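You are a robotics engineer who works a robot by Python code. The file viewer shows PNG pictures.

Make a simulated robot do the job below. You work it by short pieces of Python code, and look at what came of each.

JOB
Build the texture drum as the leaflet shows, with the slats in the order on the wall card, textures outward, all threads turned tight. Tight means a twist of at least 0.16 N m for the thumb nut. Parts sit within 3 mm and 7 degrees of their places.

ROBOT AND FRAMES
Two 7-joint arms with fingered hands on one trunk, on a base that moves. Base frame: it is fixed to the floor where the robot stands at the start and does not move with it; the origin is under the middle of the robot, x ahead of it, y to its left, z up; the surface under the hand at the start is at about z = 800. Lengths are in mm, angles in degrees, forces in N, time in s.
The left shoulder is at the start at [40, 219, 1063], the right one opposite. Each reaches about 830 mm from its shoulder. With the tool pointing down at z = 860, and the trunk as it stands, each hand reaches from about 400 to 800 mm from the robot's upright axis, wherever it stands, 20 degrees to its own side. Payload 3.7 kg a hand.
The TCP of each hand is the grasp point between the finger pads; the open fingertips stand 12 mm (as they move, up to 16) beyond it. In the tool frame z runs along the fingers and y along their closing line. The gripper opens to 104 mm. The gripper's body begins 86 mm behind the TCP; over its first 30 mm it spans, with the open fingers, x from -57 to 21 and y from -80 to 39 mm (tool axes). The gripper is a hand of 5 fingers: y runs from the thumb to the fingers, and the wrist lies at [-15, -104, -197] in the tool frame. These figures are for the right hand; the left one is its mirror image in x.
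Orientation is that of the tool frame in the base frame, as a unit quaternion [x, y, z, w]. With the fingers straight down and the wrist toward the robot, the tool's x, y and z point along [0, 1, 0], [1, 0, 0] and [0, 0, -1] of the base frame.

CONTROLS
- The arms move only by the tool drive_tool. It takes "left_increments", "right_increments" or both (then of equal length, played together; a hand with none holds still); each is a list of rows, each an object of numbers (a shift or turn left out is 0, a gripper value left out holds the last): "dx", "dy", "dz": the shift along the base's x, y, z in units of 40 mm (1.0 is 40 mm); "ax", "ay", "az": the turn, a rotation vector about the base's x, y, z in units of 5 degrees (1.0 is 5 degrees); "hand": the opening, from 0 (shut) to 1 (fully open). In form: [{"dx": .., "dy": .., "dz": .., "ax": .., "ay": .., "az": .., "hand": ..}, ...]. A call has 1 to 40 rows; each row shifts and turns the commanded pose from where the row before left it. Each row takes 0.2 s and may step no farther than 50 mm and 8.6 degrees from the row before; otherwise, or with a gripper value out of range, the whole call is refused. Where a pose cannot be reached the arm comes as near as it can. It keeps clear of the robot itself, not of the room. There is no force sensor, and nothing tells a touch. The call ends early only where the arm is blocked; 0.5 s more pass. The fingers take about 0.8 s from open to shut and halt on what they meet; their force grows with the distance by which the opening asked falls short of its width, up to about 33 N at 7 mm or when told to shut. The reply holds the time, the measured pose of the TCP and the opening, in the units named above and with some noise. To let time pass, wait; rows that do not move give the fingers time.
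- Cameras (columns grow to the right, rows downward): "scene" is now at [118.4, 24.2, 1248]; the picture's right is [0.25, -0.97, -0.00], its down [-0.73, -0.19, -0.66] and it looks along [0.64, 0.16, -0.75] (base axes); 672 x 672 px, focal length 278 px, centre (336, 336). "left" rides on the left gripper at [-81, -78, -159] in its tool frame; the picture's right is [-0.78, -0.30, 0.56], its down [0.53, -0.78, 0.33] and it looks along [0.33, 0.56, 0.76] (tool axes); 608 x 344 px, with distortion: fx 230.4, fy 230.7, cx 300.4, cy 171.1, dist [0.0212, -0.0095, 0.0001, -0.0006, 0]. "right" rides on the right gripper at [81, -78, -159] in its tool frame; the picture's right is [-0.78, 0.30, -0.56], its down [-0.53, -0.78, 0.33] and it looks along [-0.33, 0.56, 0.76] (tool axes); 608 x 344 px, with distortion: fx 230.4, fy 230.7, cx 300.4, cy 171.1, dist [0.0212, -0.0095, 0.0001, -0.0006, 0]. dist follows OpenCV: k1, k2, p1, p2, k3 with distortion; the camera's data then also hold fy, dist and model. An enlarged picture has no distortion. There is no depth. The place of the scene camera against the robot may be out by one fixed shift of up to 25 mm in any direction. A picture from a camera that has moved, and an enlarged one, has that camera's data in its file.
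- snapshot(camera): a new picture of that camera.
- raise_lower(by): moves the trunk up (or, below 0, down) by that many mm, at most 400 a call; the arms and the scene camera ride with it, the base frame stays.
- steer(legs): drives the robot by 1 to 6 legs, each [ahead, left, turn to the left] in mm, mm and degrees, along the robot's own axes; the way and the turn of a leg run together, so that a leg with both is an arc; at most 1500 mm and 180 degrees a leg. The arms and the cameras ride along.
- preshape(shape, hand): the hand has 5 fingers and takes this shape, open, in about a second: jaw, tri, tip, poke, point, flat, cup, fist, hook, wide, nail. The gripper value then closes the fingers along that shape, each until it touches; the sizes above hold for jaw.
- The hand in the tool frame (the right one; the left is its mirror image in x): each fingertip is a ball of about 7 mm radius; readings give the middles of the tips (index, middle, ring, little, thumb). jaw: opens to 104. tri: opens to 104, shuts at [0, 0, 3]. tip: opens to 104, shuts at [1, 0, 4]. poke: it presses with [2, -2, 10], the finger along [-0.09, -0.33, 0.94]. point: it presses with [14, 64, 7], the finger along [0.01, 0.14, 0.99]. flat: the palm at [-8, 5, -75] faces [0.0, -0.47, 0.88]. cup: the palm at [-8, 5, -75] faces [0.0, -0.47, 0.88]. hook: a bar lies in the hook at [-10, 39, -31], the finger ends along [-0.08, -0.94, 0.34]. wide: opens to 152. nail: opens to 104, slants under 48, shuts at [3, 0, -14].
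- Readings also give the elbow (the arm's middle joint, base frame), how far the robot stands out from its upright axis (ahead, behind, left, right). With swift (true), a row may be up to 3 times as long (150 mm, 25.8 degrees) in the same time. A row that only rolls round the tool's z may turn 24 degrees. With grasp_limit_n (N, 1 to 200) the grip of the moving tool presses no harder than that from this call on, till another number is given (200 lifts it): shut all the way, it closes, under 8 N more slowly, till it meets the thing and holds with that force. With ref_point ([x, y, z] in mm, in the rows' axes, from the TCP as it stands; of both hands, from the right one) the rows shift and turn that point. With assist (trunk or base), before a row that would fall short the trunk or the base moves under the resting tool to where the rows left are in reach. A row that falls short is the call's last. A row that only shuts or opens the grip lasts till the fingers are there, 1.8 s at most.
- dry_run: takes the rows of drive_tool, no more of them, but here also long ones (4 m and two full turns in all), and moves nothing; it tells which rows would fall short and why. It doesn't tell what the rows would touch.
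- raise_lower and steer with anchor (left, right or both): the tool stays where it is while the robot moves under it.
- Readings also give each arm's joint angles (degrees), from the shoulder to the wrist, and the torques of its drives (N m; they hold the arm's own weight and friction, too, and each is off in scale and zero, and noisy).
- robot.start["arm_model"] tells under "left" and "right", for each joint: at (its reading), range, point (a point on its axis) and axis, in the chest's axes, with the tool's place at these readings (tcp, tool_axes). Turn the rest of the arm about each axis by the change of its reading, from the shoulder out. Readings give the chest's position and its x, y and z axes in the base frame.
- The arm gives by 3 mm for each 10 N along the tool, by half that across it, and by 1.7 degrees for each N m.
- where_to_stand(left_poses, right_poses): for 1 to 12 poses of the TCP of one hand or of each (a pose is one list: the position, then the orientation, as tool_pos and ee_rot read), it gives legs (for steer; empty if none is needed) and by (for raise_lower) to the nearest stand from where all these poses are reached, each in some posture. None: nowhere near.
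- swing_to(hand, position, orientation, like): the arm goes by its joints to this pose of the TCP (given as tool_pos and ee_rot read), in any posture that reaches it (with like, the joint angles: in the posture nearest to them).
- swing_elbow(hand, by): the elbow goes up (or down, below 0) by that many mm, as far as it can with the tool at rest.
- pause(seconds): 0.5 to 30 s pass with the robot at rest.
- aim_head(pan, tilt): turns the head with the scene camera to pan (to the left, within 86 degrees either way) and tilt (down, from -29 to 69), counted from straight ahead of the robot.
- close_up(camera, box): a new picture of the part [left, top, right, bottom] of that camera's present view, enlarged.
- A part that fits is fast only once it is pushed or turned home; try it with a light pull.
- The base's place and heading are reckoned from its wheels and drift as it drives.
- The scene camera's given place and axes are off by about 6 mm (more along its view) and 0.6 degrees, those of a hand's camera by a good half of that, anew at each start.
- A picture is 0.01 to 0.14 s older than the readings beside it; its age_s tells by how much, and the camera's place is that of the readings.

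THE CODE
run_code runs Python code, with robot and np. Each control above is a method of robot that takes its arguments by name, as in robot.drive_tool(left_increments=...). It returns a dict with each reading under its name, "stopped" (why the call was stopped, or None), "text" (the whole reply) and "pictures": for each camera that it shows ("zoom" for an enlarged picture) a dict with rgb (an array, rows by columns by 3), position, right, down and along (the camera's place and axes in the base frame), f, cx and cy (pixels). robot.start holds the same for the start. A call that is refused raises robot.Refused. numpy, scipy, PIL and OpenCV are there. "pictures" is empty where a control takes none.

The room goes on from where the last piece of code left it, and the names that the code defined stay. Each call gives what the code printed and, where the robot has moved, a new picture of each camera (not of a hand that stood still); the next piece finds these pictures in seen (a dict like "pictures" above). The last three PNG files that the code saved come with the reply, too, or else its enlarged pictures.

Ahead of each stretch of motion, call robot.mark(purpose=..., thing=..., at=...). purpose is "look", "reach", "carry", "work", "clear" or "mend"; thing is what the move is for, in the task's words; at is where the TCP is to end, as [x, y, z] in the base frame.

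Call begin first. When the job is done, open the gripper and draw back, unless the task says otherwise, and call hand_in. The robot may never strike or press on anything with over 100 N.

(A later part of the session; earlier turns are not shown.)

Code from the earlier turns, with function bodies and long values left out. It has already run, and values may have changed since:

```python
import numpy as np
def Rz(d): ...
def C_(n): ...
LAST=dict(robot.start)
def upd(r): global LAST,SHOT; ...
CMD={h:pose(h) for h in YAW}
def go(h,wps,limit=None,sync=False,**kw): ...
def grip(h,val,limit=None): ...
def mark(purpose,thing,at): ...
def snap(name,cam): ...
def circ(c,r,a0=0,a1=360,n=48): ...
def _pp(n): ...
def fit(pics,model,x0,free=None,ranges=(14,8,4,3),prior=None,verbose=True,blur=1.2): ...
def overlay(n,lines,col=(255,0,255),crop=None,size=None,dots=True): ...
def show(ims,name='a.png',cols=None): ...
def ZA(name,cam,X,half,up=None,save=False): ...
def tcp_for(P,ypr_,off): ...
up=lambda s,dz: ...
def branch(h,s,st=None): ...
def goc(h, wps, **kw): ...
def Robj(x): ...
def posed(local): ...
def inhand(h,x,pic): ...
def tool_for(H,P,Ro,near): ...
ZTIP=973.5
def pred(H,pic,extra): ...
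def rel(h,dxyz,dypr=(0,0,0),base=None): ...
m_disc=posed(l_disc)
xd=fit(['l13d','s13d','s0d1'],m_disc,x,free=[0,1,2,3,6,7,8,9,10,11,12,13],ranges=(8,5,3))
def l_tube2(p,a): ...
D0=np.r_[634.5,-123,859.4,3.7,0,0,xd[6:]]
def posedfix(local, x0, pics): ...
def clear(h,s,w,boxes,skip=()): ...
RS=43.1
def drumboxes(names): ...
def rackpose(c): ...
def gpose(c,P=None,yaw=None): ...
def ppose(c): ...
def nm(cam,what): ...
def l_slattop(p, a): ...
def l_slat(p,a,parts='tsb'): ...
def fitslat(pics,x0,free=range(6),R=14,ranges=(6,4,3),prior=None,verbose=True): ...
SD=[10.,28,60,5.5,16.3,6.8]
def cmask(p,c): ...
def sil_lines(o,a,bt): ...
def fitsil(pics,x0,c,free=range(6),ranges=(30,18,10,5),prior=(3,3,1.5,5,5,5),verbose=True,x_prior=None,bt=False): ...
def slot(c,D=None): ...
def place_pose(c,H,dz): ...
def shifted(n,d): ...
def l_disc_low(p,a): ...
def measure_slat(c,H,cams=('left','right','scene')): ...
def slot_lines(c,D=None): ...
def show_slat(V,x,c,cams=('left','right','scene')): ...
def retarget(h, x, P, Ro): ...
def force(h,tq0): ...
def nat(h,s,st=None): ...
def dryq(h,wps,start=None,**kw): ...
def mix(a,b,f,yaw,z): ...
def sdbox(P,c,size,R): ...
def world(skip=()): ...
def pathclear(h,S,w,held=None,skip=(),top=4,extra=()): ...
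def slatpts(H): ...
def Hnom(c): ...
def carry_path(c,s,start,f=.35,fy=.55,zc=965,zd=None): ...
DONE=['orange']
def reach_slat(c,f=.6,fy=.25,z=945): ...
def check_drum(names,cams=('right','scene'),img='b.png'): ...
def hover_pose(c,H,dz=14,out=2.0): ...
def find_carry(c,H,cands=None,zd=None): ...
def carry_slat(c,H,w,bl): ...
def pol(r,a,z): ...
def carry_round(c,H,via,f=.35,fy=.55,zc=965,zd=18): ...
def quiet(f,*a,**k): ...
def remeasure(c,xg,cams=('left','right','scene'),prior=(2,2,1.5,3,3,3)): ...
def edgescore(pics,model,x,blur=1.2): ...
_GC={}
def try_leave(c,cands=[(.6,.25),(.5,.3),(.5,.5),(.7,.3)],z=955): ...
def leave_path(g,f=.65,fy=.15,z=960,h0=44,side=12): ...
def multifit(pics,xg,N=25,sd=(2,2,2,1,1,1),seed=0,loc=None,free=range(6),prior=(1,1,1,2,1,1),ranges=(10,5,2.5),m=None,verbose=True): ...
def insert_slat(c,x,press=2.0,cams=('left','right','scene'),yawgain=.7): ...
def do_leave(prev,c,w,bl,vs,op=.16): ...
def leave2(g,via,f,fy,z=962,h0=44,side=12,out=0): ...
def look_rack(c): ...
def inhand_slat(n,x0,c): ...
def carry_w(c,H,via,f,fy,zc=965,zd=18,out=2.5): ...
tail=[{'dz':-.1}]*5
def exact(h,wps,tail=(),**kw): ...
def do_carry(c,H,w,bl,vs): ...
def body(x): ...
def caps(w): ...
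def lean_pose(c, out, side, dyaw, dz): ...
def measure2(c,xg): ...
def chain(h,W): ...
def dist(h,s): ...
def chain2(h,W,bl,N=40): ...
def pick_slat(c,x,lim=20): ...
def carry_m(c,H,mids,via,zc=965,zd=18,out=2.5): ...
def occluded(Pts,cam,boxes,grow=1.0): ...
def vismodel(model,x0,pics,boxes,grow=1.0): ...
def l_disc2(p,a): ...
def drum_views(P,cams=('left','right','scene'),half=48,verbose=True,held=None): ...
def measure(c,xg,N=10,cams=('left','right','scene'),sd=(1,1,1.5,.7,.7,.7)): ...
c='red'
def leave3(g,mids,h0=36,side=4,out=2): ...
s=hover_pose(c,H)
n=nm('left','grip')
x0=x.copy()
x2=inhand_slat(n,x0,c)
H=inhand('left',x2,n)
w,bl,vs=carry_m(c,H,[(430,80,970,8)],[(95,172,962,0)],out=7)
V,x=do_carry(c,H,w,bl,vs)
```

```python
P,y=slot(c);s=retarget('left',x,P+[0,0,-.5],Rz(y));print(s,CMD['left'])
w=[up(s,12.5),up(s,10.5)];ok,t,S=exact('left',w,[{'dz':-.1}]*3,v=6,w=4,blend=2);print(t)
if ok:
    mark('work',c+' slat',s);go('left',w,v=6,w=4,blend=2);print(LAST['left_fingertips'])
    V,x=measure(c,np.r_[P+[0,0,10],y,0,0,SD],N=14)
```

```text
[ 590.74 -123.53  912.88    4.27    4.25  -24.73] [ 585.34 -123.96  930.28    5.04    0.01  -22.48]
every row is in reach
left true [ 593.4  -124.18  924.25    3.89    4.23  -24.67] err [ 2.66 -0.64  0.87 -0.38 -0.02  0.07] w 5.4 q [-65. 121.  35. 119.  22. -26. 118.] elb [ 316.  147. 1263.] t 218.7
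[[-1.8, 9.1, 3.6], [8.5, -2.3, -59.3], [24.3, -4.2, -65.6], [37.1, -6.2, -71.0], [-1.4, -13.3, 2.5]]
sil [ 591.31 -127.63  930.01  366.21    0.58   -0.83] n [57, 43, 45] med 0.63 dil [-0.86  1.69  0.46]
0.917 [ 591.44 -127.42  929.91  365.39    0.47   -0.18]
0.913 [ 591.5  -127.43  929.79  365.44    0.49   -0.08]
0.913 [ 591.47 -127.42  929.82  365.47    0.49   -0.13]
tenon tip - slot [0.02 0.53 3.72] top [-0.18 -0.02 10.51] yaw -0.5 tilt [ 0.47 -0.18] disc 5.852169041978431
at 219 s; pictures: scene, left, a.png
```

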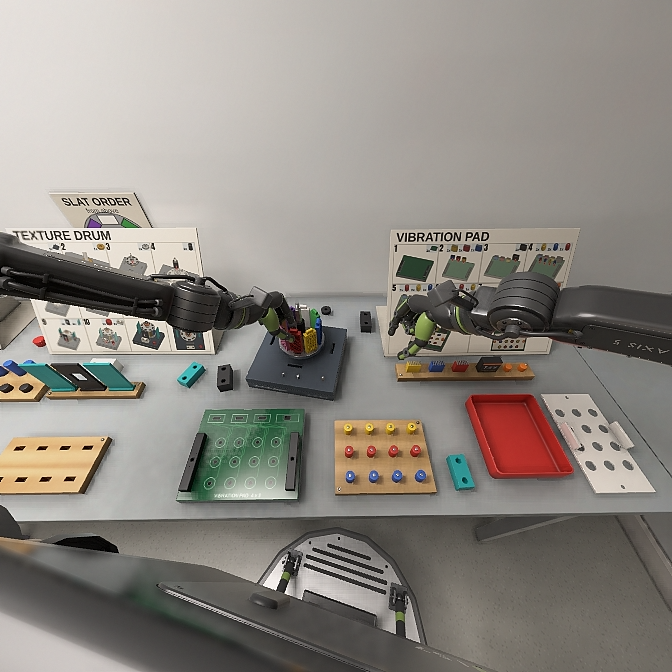

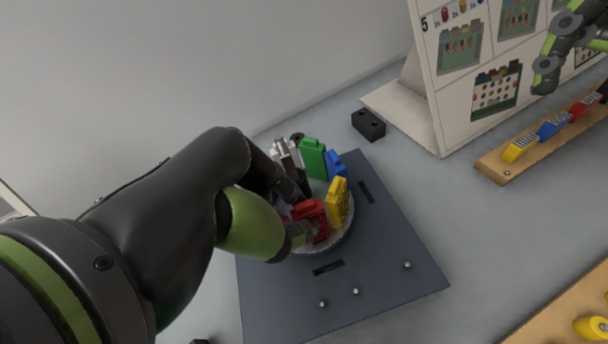

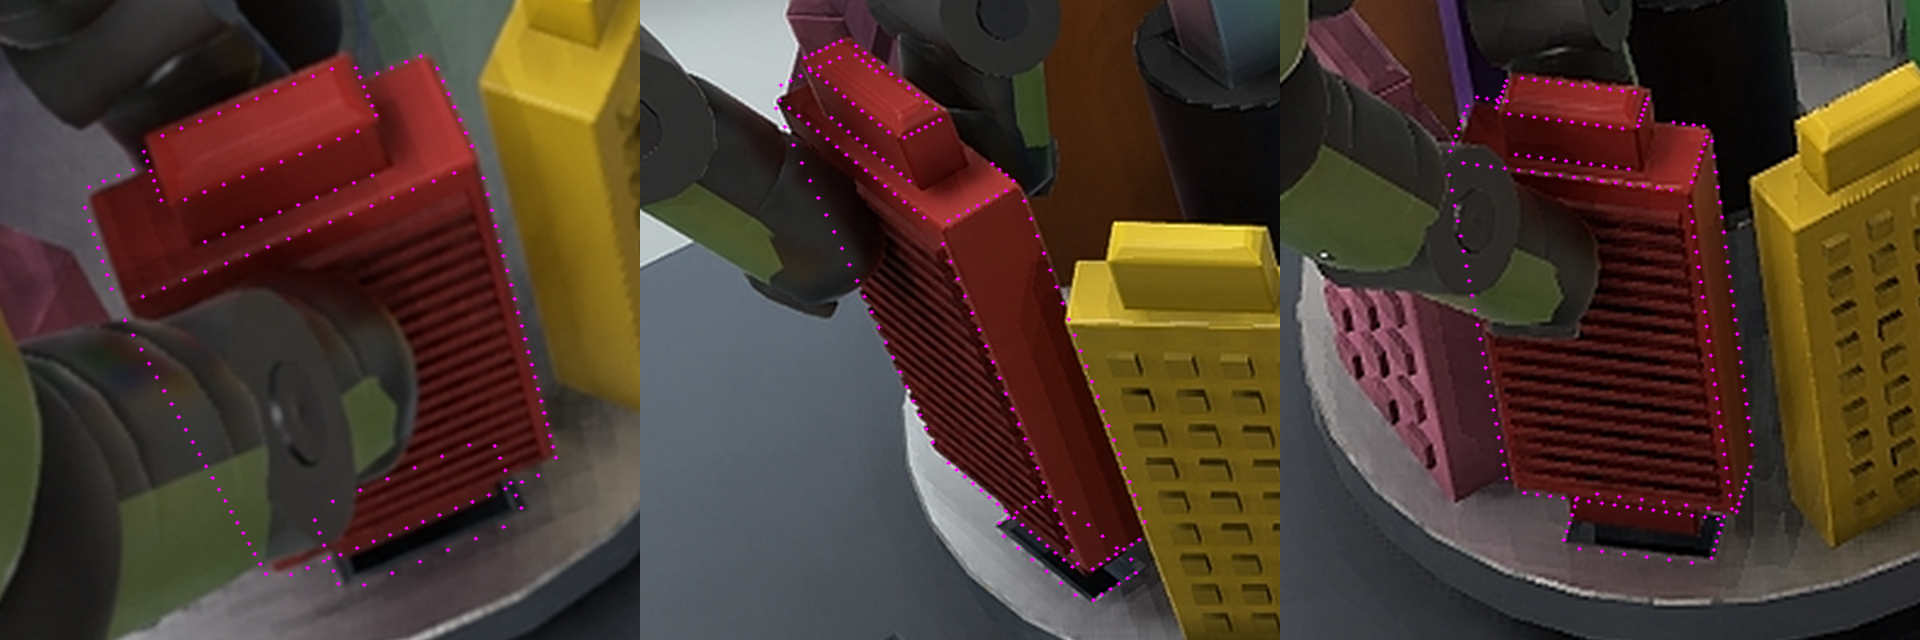

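```python
s=retarget('left',x,P+[0,0,-.5],Rz(y));tq0=np.array(LAST['left_joint torques'])
print(pathclear('left',np.array([up(s,3),up(s,3)]),8,top=4))
w=[up(s,8),up(s,-1.5)];ok,t,S=exact('left',w,v=4,w=4,blend=2);print(t)
if ok:
    go('left',w,v=4,w=4,blend=2);print('F',force('left',tq0),LAST['left_fingertips'])
    V,x=measure(c,np.r_[P+[0,0,-.5],y,0,0,SD],cams=('right','scene'))
```

```text
[(2.4, 'pinkT', 7, 0.0), (6.3, 'orangeT', 11, 0.0), (7.1, 'shaft', 2, 0.0), (7.7, 'pink', 0, 0.0)]
every row is in reach
left true [ 591.95 -124.15  913.67    4.38    4.41  -25.25] err [ 1.08 -0.59  2.83 -0.4   0.36 -0.06] w 5.3 q [-65. 123.  32. 118.  14. -26. 127.] elb [ 324.  141. 1262.] t 219.9
F [-1.05  0.4   4.7 ] [[-1.8, 9.1, 3.6], [8.5, -2.3, -59.3], [24.3, -4.2, -65.6], [37.1, -6.2, -71.0], [-1.4, -13.3, 2.5]]
sil [ 591.32 -125.22  920.92  362.     -2.69    0.24] n [50, 48] med 0.84 dil [ 1.58 -0.46]
0.887 [ 590.78 -126.22  921.1   363.21   -2.49   -0.6 ]
0.878 [ 590.83 -126.09  921.01  362.99   -2.62   -0.64]
0.875 [ 591.38 -127.5   919.62  360.85   -0.15   -0.51]
tenon tip - slot [-0.14 -1.72 -5.03] top [-0.84  1.18  1.7 ] yaw -2.6 tilt [-2.49 -0.6 ] disc 5.850071077414431
at 220 s; pictures: scene, left, a.png
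```

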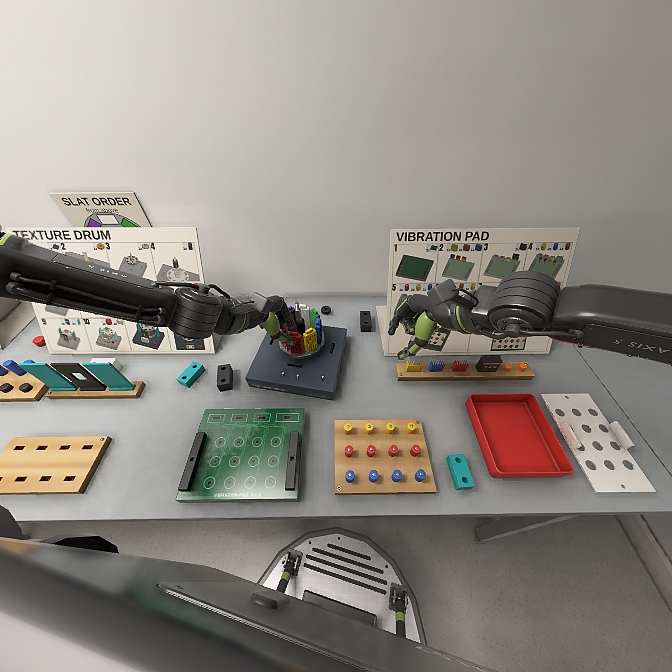

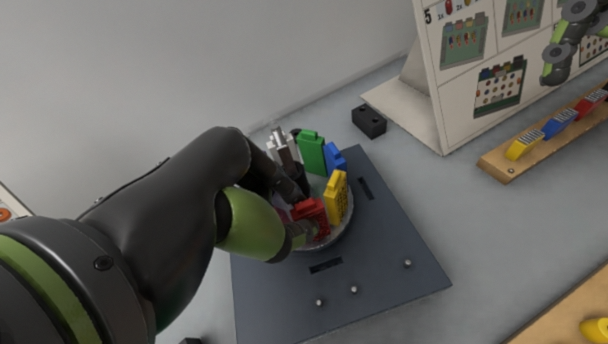

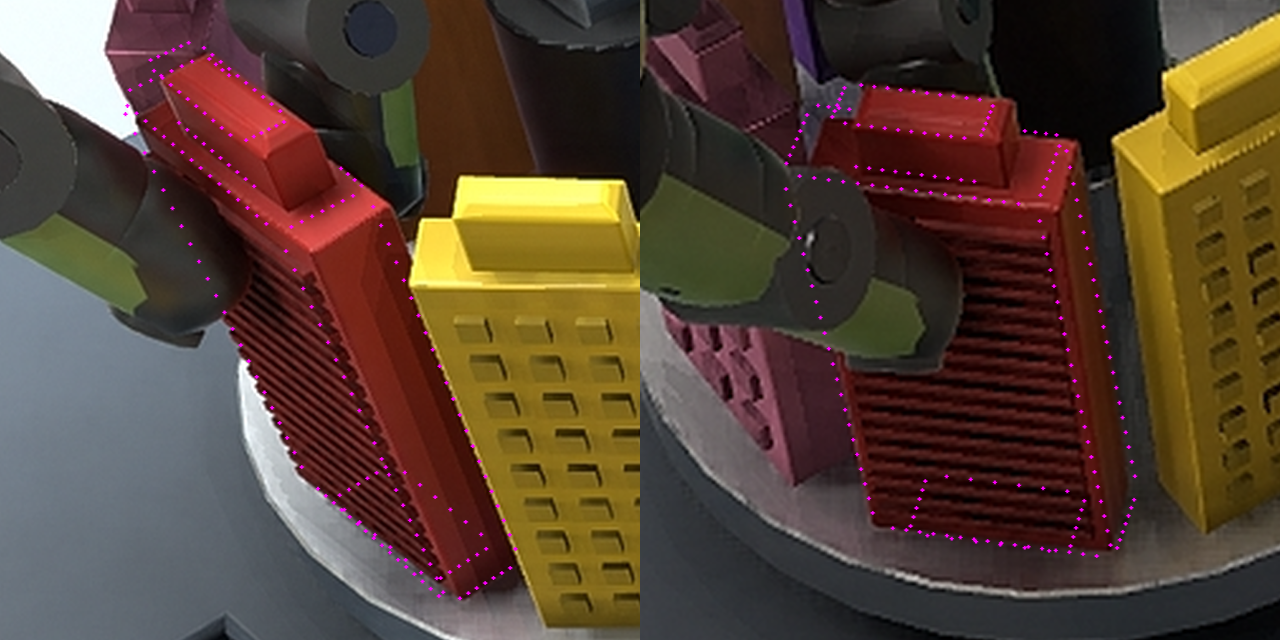

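```python
DONE.append('red')
DT=np.array([224,496,809.3]);R_=-8
for yw in(60,80,95,110):
    g=np.r_[DT+[0,0,17],yw,0,R_];p=np.r_[D0[:2],946,yw-99.5,0,R_]
    print(yw,branch('left',g));print('   ',branch('left',p));print('   ',branch('left',up(p,65)))
cur=CMD['left']
for yw in(80,95,110):
    g=np.r_[DT+[0,0,17],yw,0,R_];p=np.r_[D0[:2],946,yw-99.5,0,R_]
    a=rel('left',[-3,4,36]);W=[a,np.r_[440,70,955,15,0,-18],np.r_[300,330,945,55,0,-12],up(g,45)]
    print(yw,chain2('left',W+[g],[15,80,80,1]))
    print(yw,chain2('left',W+[g,up(g,60),np.r_[300,330,965,50,0,R_],np.r_[450,60,1005,yw-95,0,R_],up(p,65),p],[15,80,80,1,1,50,80,80,5]))
```

```text
60 d 573 m 46 [-10  95 -86  48  65  32 101] | m 46 [ -3  49  92  48  27 -69 -32]
    d 443 m 14 [  36   18   -1   95 -133  101  158] | m 49 [ 57  52 -54  95  81 -64  -4]
    d 439 m 12 [-54 134  37  96 -44  30 160] | m 48 [ 71  55 -63  96  89 -66  -1]
80 d 548 m 47 [  6 100 -91  60  64  10 109] | m 52 [-12  43  79  60  25 -63   3]
    d 409 m 30 [ 102   56 -117  104 -104   36 -141] | m 40 [ 42  46 -35 104  58 -74  20]
    d 404 m 26 [ 112   56 -118  105  -94   42 -146] | m 39 [ 59  52 -48 105  68 -74  26]
95 d 538 m 46 [  18  101  -94   64 -101    8  -79] | m 51 [-12  42  73  64  15 -64  27]
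    d 389 m 35 [  56   54  -58  109 -128   68 -132] | m 35 [ 43  46 -38 109  46 -77  40]
    d 385 m 34 [  60   52  -50  110 -123   78 -134] | m 34 [ 60  52 -50 110  57 -78  46]
110 d 537 m 47 [  15  100  -86   65 -102   22  -68] | m 53 [ 26  38  94  65 -30 -62  14]
    d 378 m 33 [  85   55  -95  111 -131   64  -99] | m 33 [ 49  47 -48 111  39 -82  61]
    d 373 m 31 [  68   52  -61  113 -129   83 -113] | m 31 [ 68  52 -61 113  51 -83  67]
80 (True, 23, 290, '')
80 (False, 41, 290, ' row 38, 39, 40 (row 38: joint 2, 7 at its end (1 is at the shoulder); short by 23.0 mm and 0')
95 (True, 23, 290, '')
95 (True, 41, 290, '')
110 (True, 25, 290, '')
110 (True, 41, 271, '')
at 220 s; pictures: scene
```

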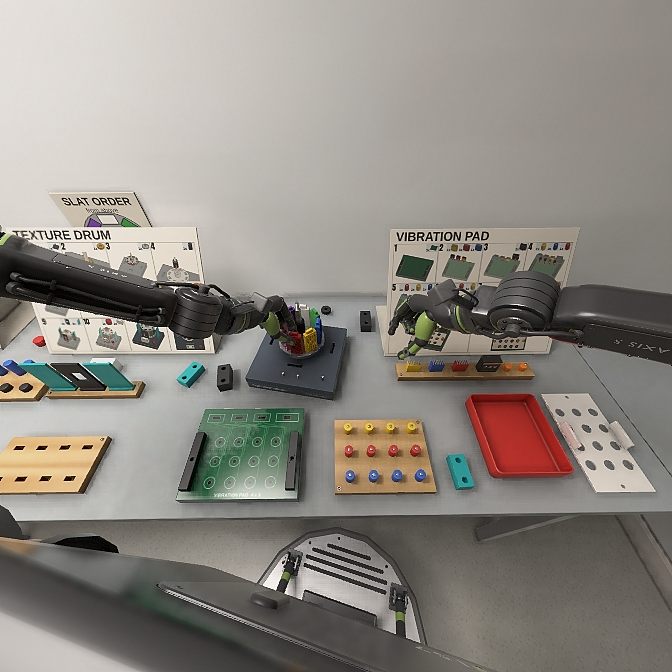

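```python
R_=-6;g=np.r_[DT+[0,0,17],95,0,R_]
a=rel('left',[-3,4,36]);W=[a,np.r_[440,70,955,15,0,-18],np.r_[300,330,945,55,0,-12],up(g,42)]
kw=dict(blend=[15,80,80],vs=[16,42,42,36],w=8)
ok,t,S=exact('left',W,[{'dz':-.25}]*4,**kw);print(t,pathclear('left',S[1:],18,skip=('table',),top=6))
if ok:
    mark('clear','red slat',a);grip('left',.16)
    mark('reach','top disc',g);go('left',W,**kw)
    upd(robot.preshape(shape='tri',hand='left'));print(LAST['left_fingertips'],LAST['left_width'])
    n=nm('left','dt');ZA(n,'left',DT,75)
    x0=np.r_[DT,15.3,0,0,xd[6:]]
    xt=multifit([n],x0,N=20,sd=(3,3,0,1,0,0),free=[0,1,3],m=m_disc,ranges=(20,10,5,2.5))
    xt=fit([n],m_disc,xt,free=[0,1,2,3],ranges=(4,2.5))
    show([overlay(n,m_disc(xt,C_(n)),crop=30,size=800)],'a.png')
    check_drum(DONE)
```

```text
every row is in reach [(3.1, 'red', 0, 0.0), (3.9, 'redT', 0, 0.3), (6.9, 'shaft', 1, 0.0), (8.8, 'thread', 2, 0.0), (9.0, 'pink', 0, 0.0), (10.7, 'pinkT', 0, 1.6)]
left true [ 593.6  -124.72  911.43    4.4     4.32  -25.27] err [ 2.73 -1.15  0.59 -0.38  0.28 -0.08] w 16.6 q [-66. 123.  32. 118.  14. -26. 127.] elb [ 322.  143. 1259.] t 221.2
[[0.6, 16.2, 3.5], [7.5, -4.1, -50.4], [24.6, -7.1, -57.7], [36.8, -6.9, -64.0], [-0.2, -16.2, 3.9]]
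left true [228.04 496.03 869.94  94.57  -0.13  -5.79] err [ 4.04  0.03  1.64 -0.43 -0.13  0.21] w 16.6 q [-25. 110. -69.  69.  48.   3. 148.] elb [ 195.  185. 1279.] t 226.3
[[-8.8, 58.7, 3.6], [10.3, 54.9, 4.0], [25.3, -6.9, -55.3], [35.3, -8.4, -62.4], [0.2, -58.4, 2.3]] 101.0
0.937 [223.75 489.1  809.3   15.11   0.     0.  ]
0.933 [223.77 489.11 809.3   15.12   0.     0.  ]
0.367 [222.82 492.47 809.3   11.82   0.     0.  ]
fit [223.76 489.05 809.42  15.11   0.     0.    54.5   43.09   8.67  18.62  13.62  21.55  12.25   9.3 ] n 351 med 0.33 in 0.89
right disc [-0.26 -2.39 -0.19] 5.86 score 1.2
scene disc [-1.37 -0.75  1.31] 5.85 score 1.2
orange top off [-0.49  0.05  0.09] yaw 1.2
purple top off [ 0.02  0.46 -0.67] yaw 1.4
white top off [-0.62  0.52  0.4 ] yaw 2.5
green top off [0.49 1.3  0.13] yaw 1.3
pink top off [-0.28 -0.02  1.01] yaw 0.8
blue top off [ 2.37  0.64 -1.97] yaw 3.7
yellow top off [-0.07 -0.14  0.65] yaw 0.5
red top off [ 0.13 -0.11  0.32] yaw 0.5
at 227 s; pictures: scene, left, a.png, b.png
```

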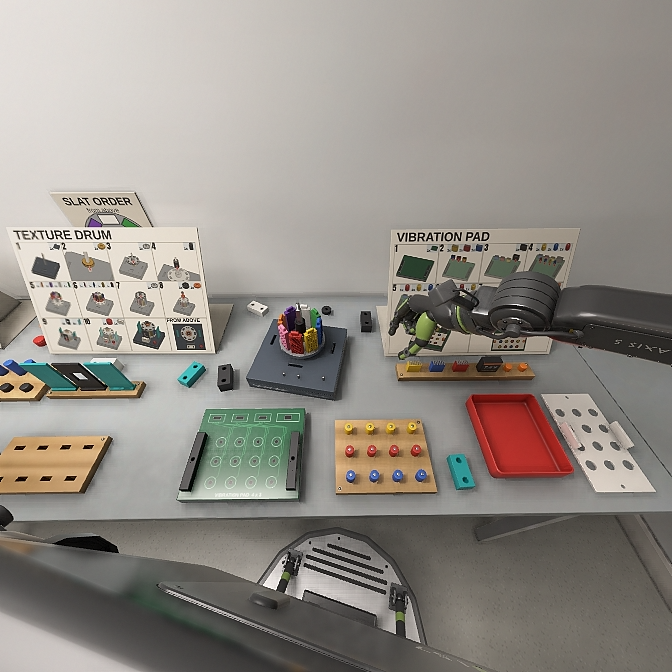

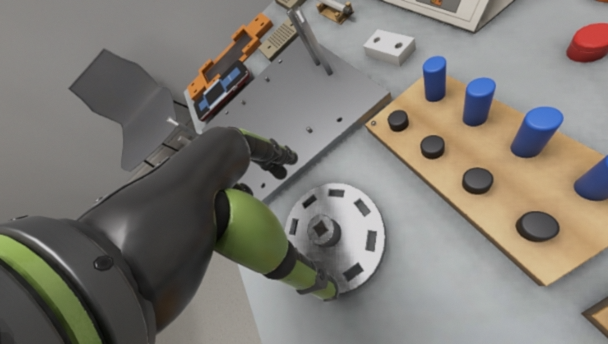

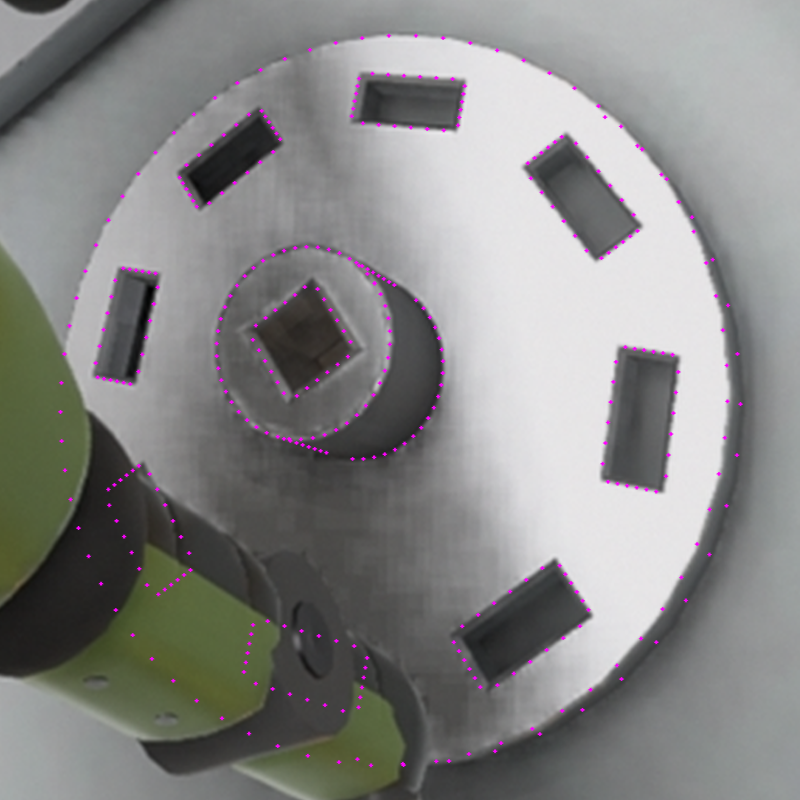

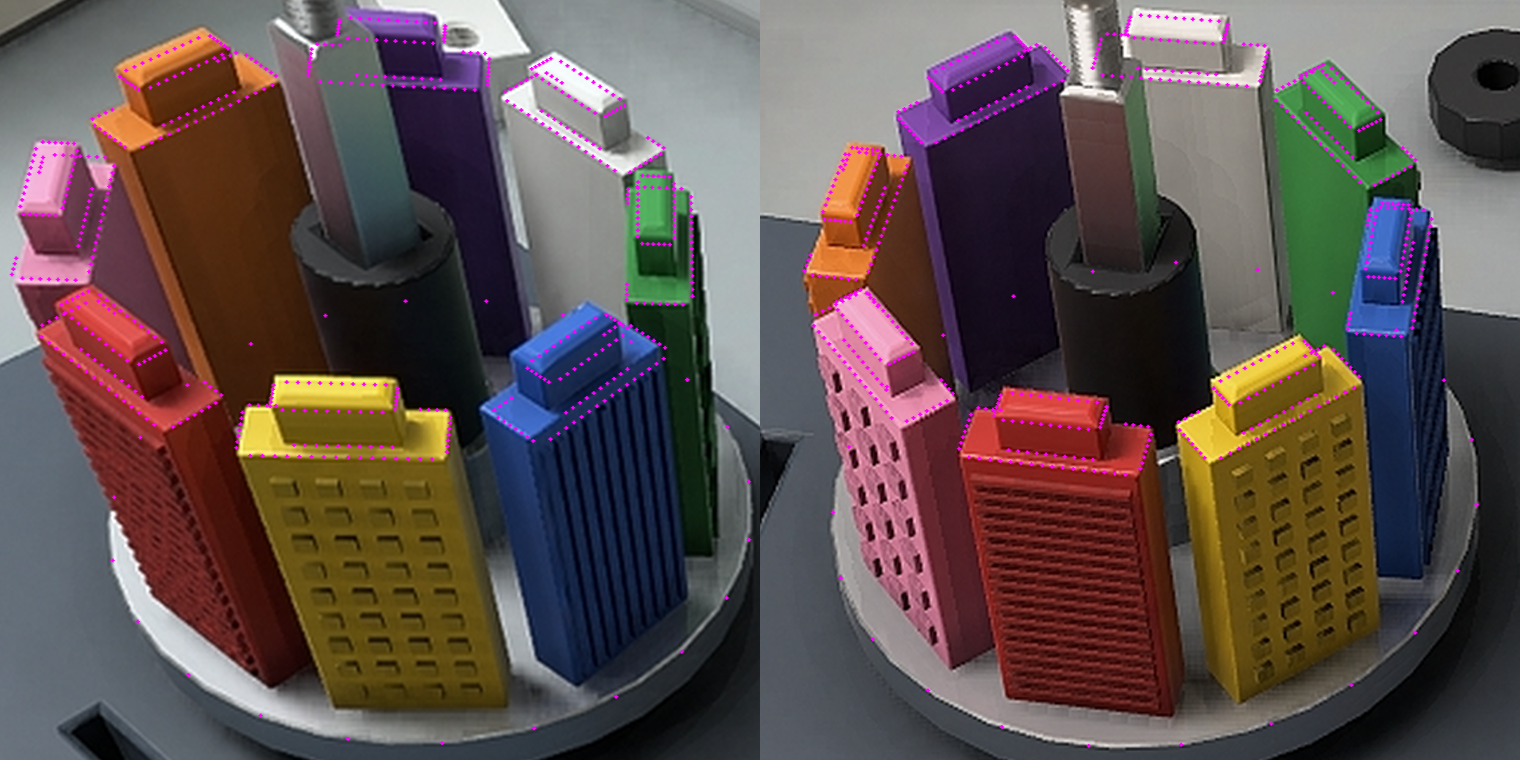

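```python
g=tcp_for(xt[:3]+[0,0,13.3],(95,0,R_),(0.5,0,3.5));print(g)
goc('left',[up(g,22),g],v=14,vs=[14,9],blend=5,hand=.44)
print(LAST['left_fingertips'])
grip('left',0,limit=20)
n=nm('left','dt');ZA(n,'left',xt[:3],70)
x2=multifit([n],xt,N=10,sd=(1,1,.7,1,1,1),m=m_disc,ranges=(10,5,2.5))
HD=inhand('left',x2,n);print(HD[0])
show([overlay(n,m_disc(x2,C_(n)),crop=30,size=800)],'a.png')
```

```text
[223.89 489.06 826.26  95.     0.    -6.  ]
left true [222.63 490.56 826.95  95.57   0.03  -6.24] err [ 1.72  1.16  0.78 -0.03 -0.08 -0.01] w 45.7 q [-21. 104. -68.  67.  47.  -2. 145.] elb [ 177.  196. 1249.] t 228.9
   miss [-1.26  1.49  0.7   0.57  0.03 -0.24]
[[-8.7, 30.3, 4.8], [9.2, 30.8, 4.1], [25.3, -6.9, -55.3], [35.3, -8.4, -62.4], [0.3, -31.5, 2.7]]
left true [221.86 490.45 826.59  95.54  -0.14  -6.09] err [ 0.95  1.05  0.42 -0.06 -0.26  0.14] w 22.8 q [-20. 103. -68.  67.  47.  -2. 145.] elb [ 180.  196. 1252.] t 230.6
[[-9.3, 18.2, 3.4], [8.9, 15.3, 3.6], [25.1, -6.4, -57.8], [36.5, -8.1, -63.3], [0.2, -18.7, 2.6]]
0.869 [222.89 490.   809.56  15.4   -0.27  -0.24]
0.865 [222.9  490.1  809.49  15.34  -0.22  -0.07]
0.861 [222.91 490.16 809.36  15.37  -0.15   0.08]
[ 0.83 -0.5  17.04]
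at 231 s; pictures: scene, left, a.png
```

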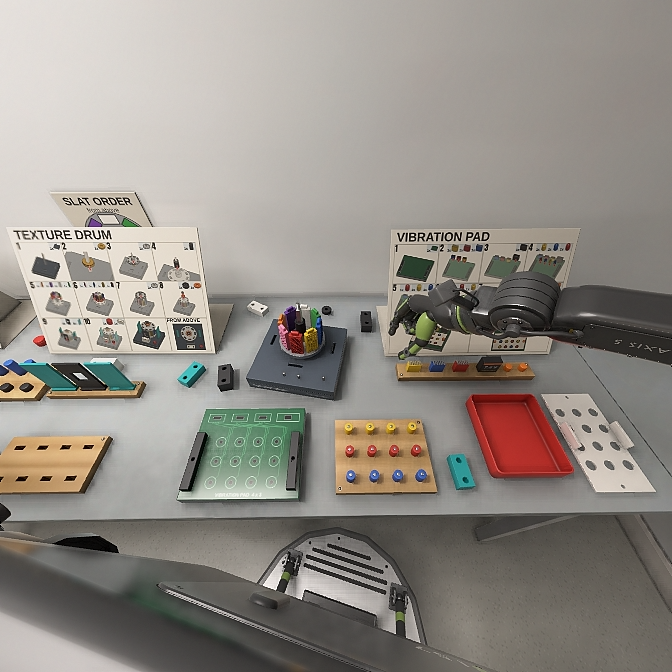

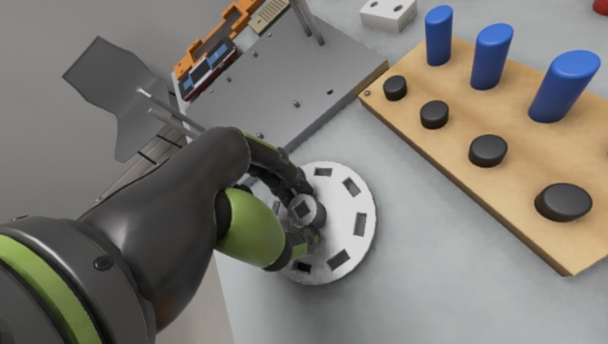

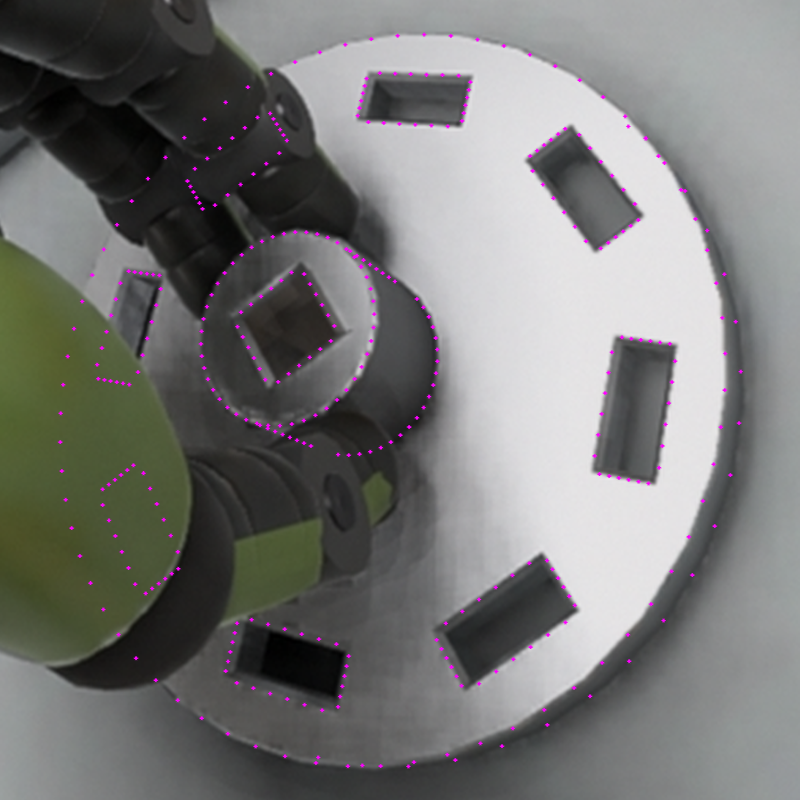

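```python
TH=9.3
def disc_tool(H,ztop,yaw=5.3,xy=None): return tool_for(H,np.r_[D0[:2] if xy is None else xy,ztop],Rz(yaw-90),-5)
p=disc_tool(HD,ZTIP+9+TH);print(p)
cur=CMD['left'];W=[up(cur,12),up(cur,70),np.r_[300,330,965,50,0,R_],np.r_[450,60,1012,5,0,R_],up(p,16)+[-12,10,0,0,0,0],p]
kw=dict(blend=[3,50,80,80,15],vs=[8,26,40,40,40,10],w=7)
ok,t,S=exact('left',W,[{'dz':-.4}]*4,**kw)
dp=HD[0]+np.vstack([circ([0,0,0],54.5,n=24),circ([0,0,-TH],54.5,n=24),circ([0,0,-TH],30,n=24),circ([0,0,-TH],10,n=12)])@HD[1].T
print(len(S),t,pathclear('left',S[1:],23,held=dp,skip=('table',),top=4))
if ok:
    mark('carry','top disc',disc_tool(HD,919.4+TH));go('left',W,**kw);print(LAST['left_fingertips'])
    n=nm('left','t');snap(n,'left');x0=pred(HD,n,xd[6:]);print(x0[:6])
    ims=[]
    for cam in('left','right','scene'):
        n=nm(cam,'td');ZA(n,cam,np.r_[D0[:2],955 if cam!='left' else 990],85);ims.append(overlay(n,m_disc(x0,C_(n)),crop=90,size=640))
    show(ims,'a.png')
```

```text
[ 635.03 -122.12 1008.83   -4.56    0.14   -5.87]
29 every row is in reach [(10.2, 'thread', 99, 27.0), (26.2, 'shaft', 99, 27.0), (41.7, 'window', 99, 10.4), (41.9, 'tealL', 99, 9.8)]
left true [ 636.03 -121.95 1009.1    -4.6    -0.08   -5.71] err [ 1.    0.17  0.27 -0.03 -0.22  0.16] w 19.4 q [-42. 145.  22. 110.  75. -23.  77.] elb [ 345.   58. 1388.] t 236.7
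[[-9.2, 17.2, 4.4], [9.2, 15.2, 3.0], [25.3, -3.6, -66.0], [36.9, -6.2, -70.8], [0.1, -17.6, 3.1]]
[ 635.44 -122.78  992.07  -84.73    0.18    0.21]
at 237 s; pictures: scene, left, a.png
```

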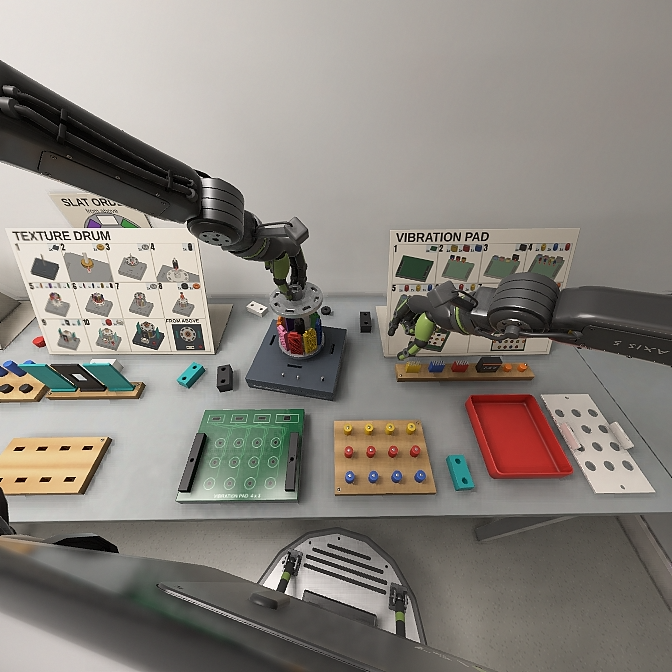

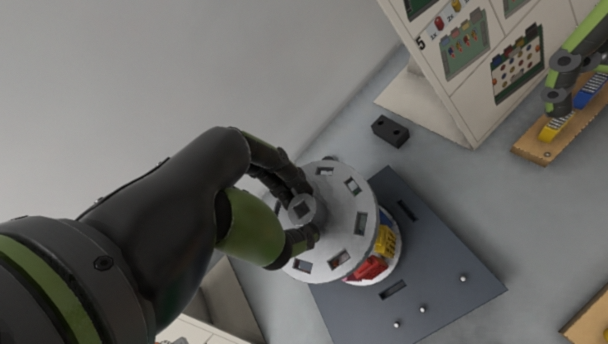

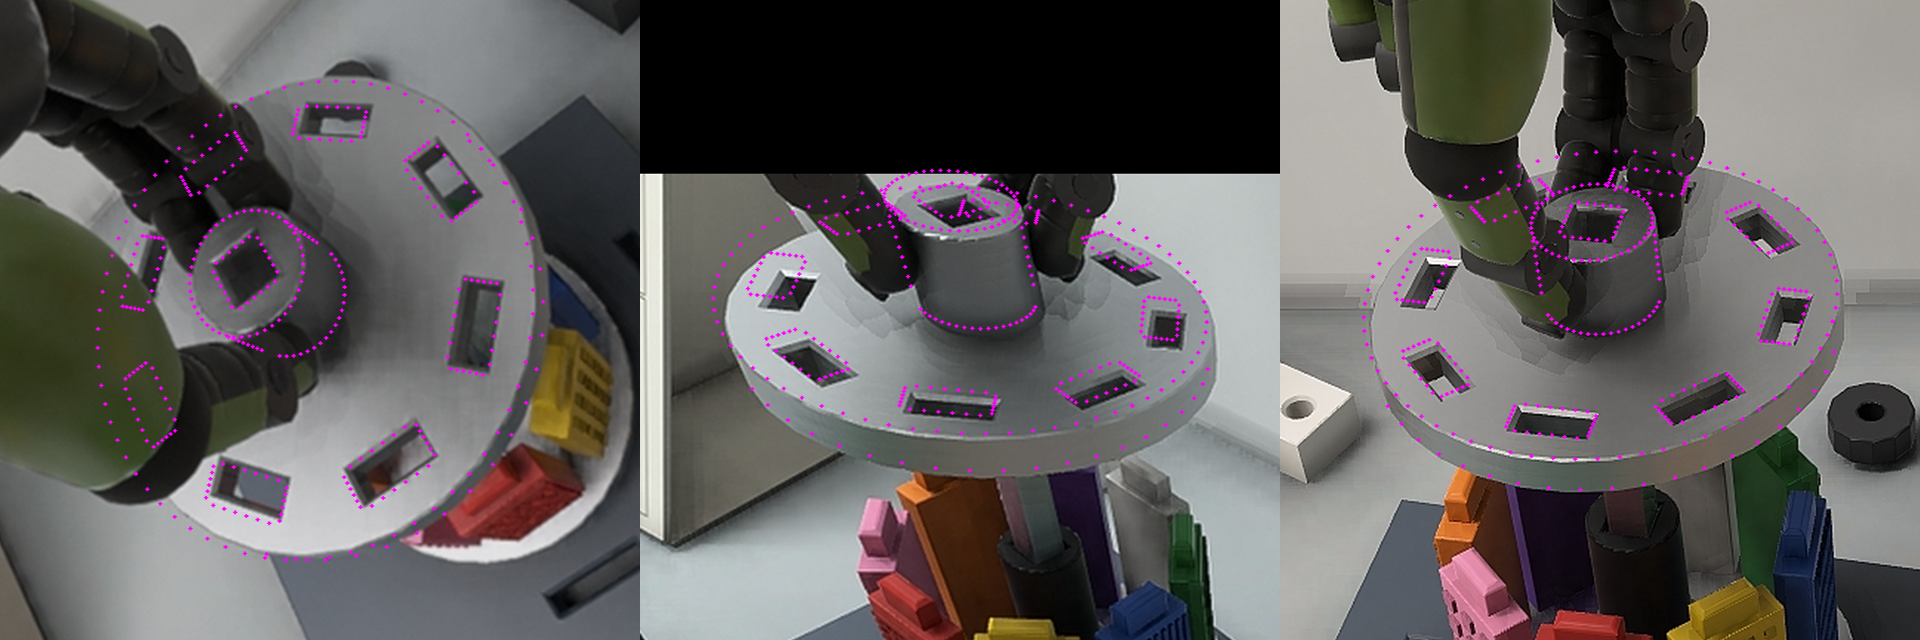

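```python
def l_drum(p,a):
    L=[circ([0,0,0],54.5,n=140)]
    for k in range(8):
        R=Rz(45*k+180);c_=Rz(45*k)@[RS,0,59.7]
        L+=[l@R.T+c_ for l in l_slat({'position':R.T@(p['position']-c_)},[9.6,27.6,59.6,5.5,16.3,6.8],'ts')]
    return L
def discboxes(x):
    R=Robj(x);return [(x[:3]+R@[0,0,-4.6],[105,42,9.3],R@Rz(a_)) for a_ in(0,45,90,135)]
def drum_ref(cams,Pz,half,top=None,verbose=True):
    V={};B=[(b[0],np.array(b[1])-2.6,b[2]) for b in drumboxes(DONE).values()]+(discboxes(top) if top is not None else [])
    for cam in cams:
        nd=nm(cam,'drum');ZA(nd,cam,D0[:3]+[0,0,30],75);x0=D0[:6].copy();x0=np.r_[x0,0]
        m=vismodel(posedfix(l_drum,x0,[nd]),x0,[nd],B,0.);_GC.clear()
        d=multifit([nd],x0,N=6,sd=(1.2,1.2,.7,.4,0,0),free=[0,1,2,3],m=m,prior=(1,1,.6,.4,1,1),ranges=(12,6,2.5),verbose=False)
        sh=d[:3]-D0[:3];n=nm(cam,'top');ZA(n,cam,Pz,half)
        V[cam]=shifted(n,sh);V[cam+'_d']=shifted(nd,sh);V[cam+'_m']=[L-sh for L in m(d,_pp(nd))];V[cam+'_y']=d[3]
        if verbose:print(cam,'drum',sh,round(d[3],2),'score',round(edgescore([nd],m,d),2))
    return V
def top_meas(xg,cams=('right','scene')):
    V=drum_ref(cams,xg[:3],68,xg);pics=[V[k] for k in cams]
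    x=multifit(pics,xg,N=12,sd=(1.5,1.5,1.5,.7,1,1),m=m_disc,ranges=(14,7,2.5))
    b=x[:3]+Robj(x)@[0,0,-TH];print('underside centre - shaft',b[:2]-D0[:2],'z',round(b[2],1),'yaw',round(x[3]%90,2),'tilt',x[4:6])
    show([overlay(V[k],m_disc(x,_pp(V[k])),crop=20,size=640) for k in cams]+[overlay(V[k+'_d'],V[k+'_m'],crop=20,size=640) for k in cams],'a.png',cols=len(cams));return V,x
V,x=top_meas(x0+np.r_[1,0,-1,np.zeros(11)])
n=nm('left','dt');ZA(n,'left',x0[:3],70);xl=multifit([n],x0,N=10,sd=(1,1,.7,1,1,1),m=m_disc,ranges=(10,5,2.5))
```

```text
right drum [-1.01 -3.2   1.59] 6.6 score 0.96
scene drum [-1.95 -0.98  2.63] 6.24 score 0.98
0.941 [ 636.07 -123.22  989.23  -85.67   -2.35    1.21]
0.938 [ 636.19 -123.2   989.19  -85.77   -2.37    1.13]
0.937 [ 636.2  -123.2   989.19  -85.8    -2.37    1.1 ]
underside centre - shaft [ 1.38 -0.61] z 979.9 yaw 4.33 tilt [-2.35  1.21]
0.864 [ 636.08 -124.1   991.52  -85.64   -1.26    1.07]
0.855 [ 636.01 -124.03  991.38  -85.62   -1.63    1.  ]
0.845 [ 635.95 -124.    991.37  -85.59   -1.83    1.12]
at 237 s; pictures: a.png
```

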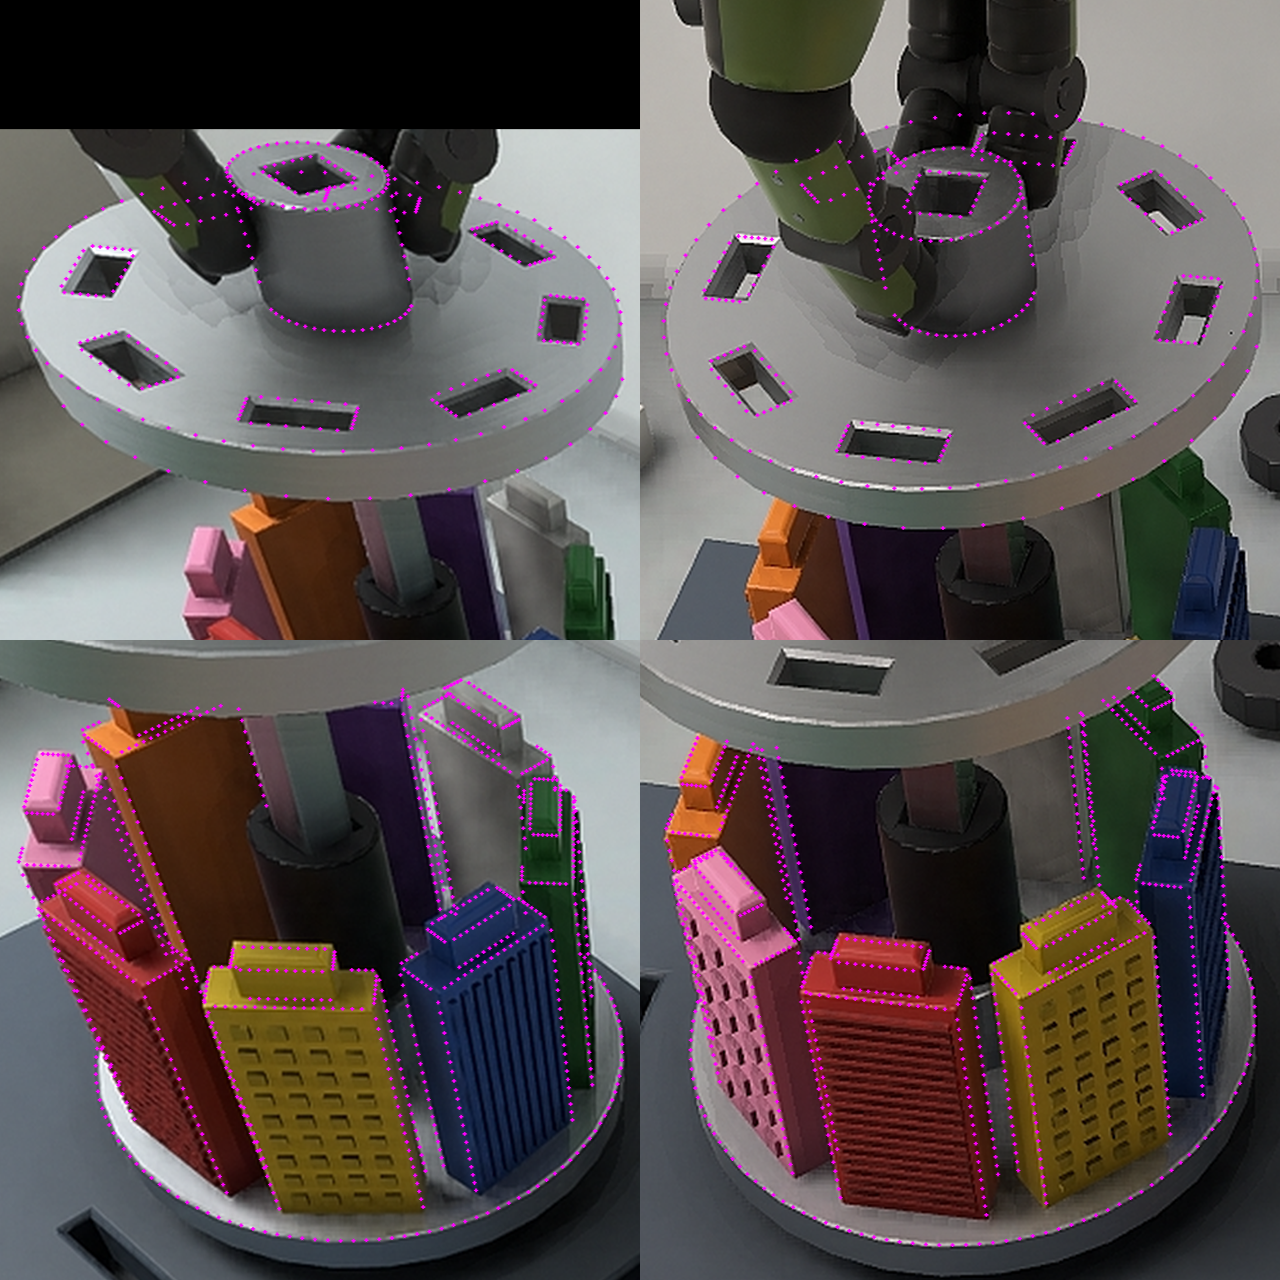

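```python
xm=x.copy();xm[4]=-2.05;xm[5]=1.15
s=retarget('left',xm,np.r_[D0[:2],951+TH],Rz(5.1-90));print(s,CMD['left'])
W=[up(s,26),up(s,20),up(s,8),s];kw=dict(v=8,vs=[4,4,7,4],blend=2,w=4)
ok,t,S=exact('left',W,[{'dz':-.25}]*4,**kw);print(t)
tq0=np.array(LAST['left_joint torques'])
if ok:
    mark('work','top disc',up(s,-32));go('left',W,**kw);print('F',force('left',tq0),LAST['left_fingertips'])
    V,x=top_meas(np.r_[D0[:2],951+TH,-85,0,0,xd[6:]])
```

```text
[ 633.06 -122.62  979.9    -3.82    1.13   -3.73] [ 635.03 -122.12 1008.83   -4.56    0.14   -5.87]
every row is in reach
left true [ 633.79 -121.56  979.99   -3.79    0.97   -4.07] err [ 0.72  1.05  0.08  0.03 -0.16 -0.33] w 19.4 q [-52. 137.  34. 112.  62. -34.  82.] elb [ 354.   86. 1339.] t 238.6
F [ 1.4   0.92 -0.13] [[-9.2, 17.2, 4.4], [9.2, 15.2, 3.0], [25.3, -3.6, -66.0], [36.9, -6.2, -70.8], [0.1, -17.6, 3.1]]
right drum [-1.2  -4.21  2.87] 6.35 score 0.95
scene drum [-2.34 -1.28  3.2 ] 6.14 score 1.01
0.824 [ 634.72 -122.83  960.38  -86.06   -1.36    0.15]
0.823 [ 634.73 -122.84  960.4   -86.09   -1.32    0.1 ]
0.823 [ 634.72 -122.8   960.37  -86.09   -1.33    0.12]
underside centre - shaft [ 0.19 -0.05] z 951.1 yaw 3.94 tilt [-1.36  0.15]
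at 239 s; pictures: scene, left, a.png
```

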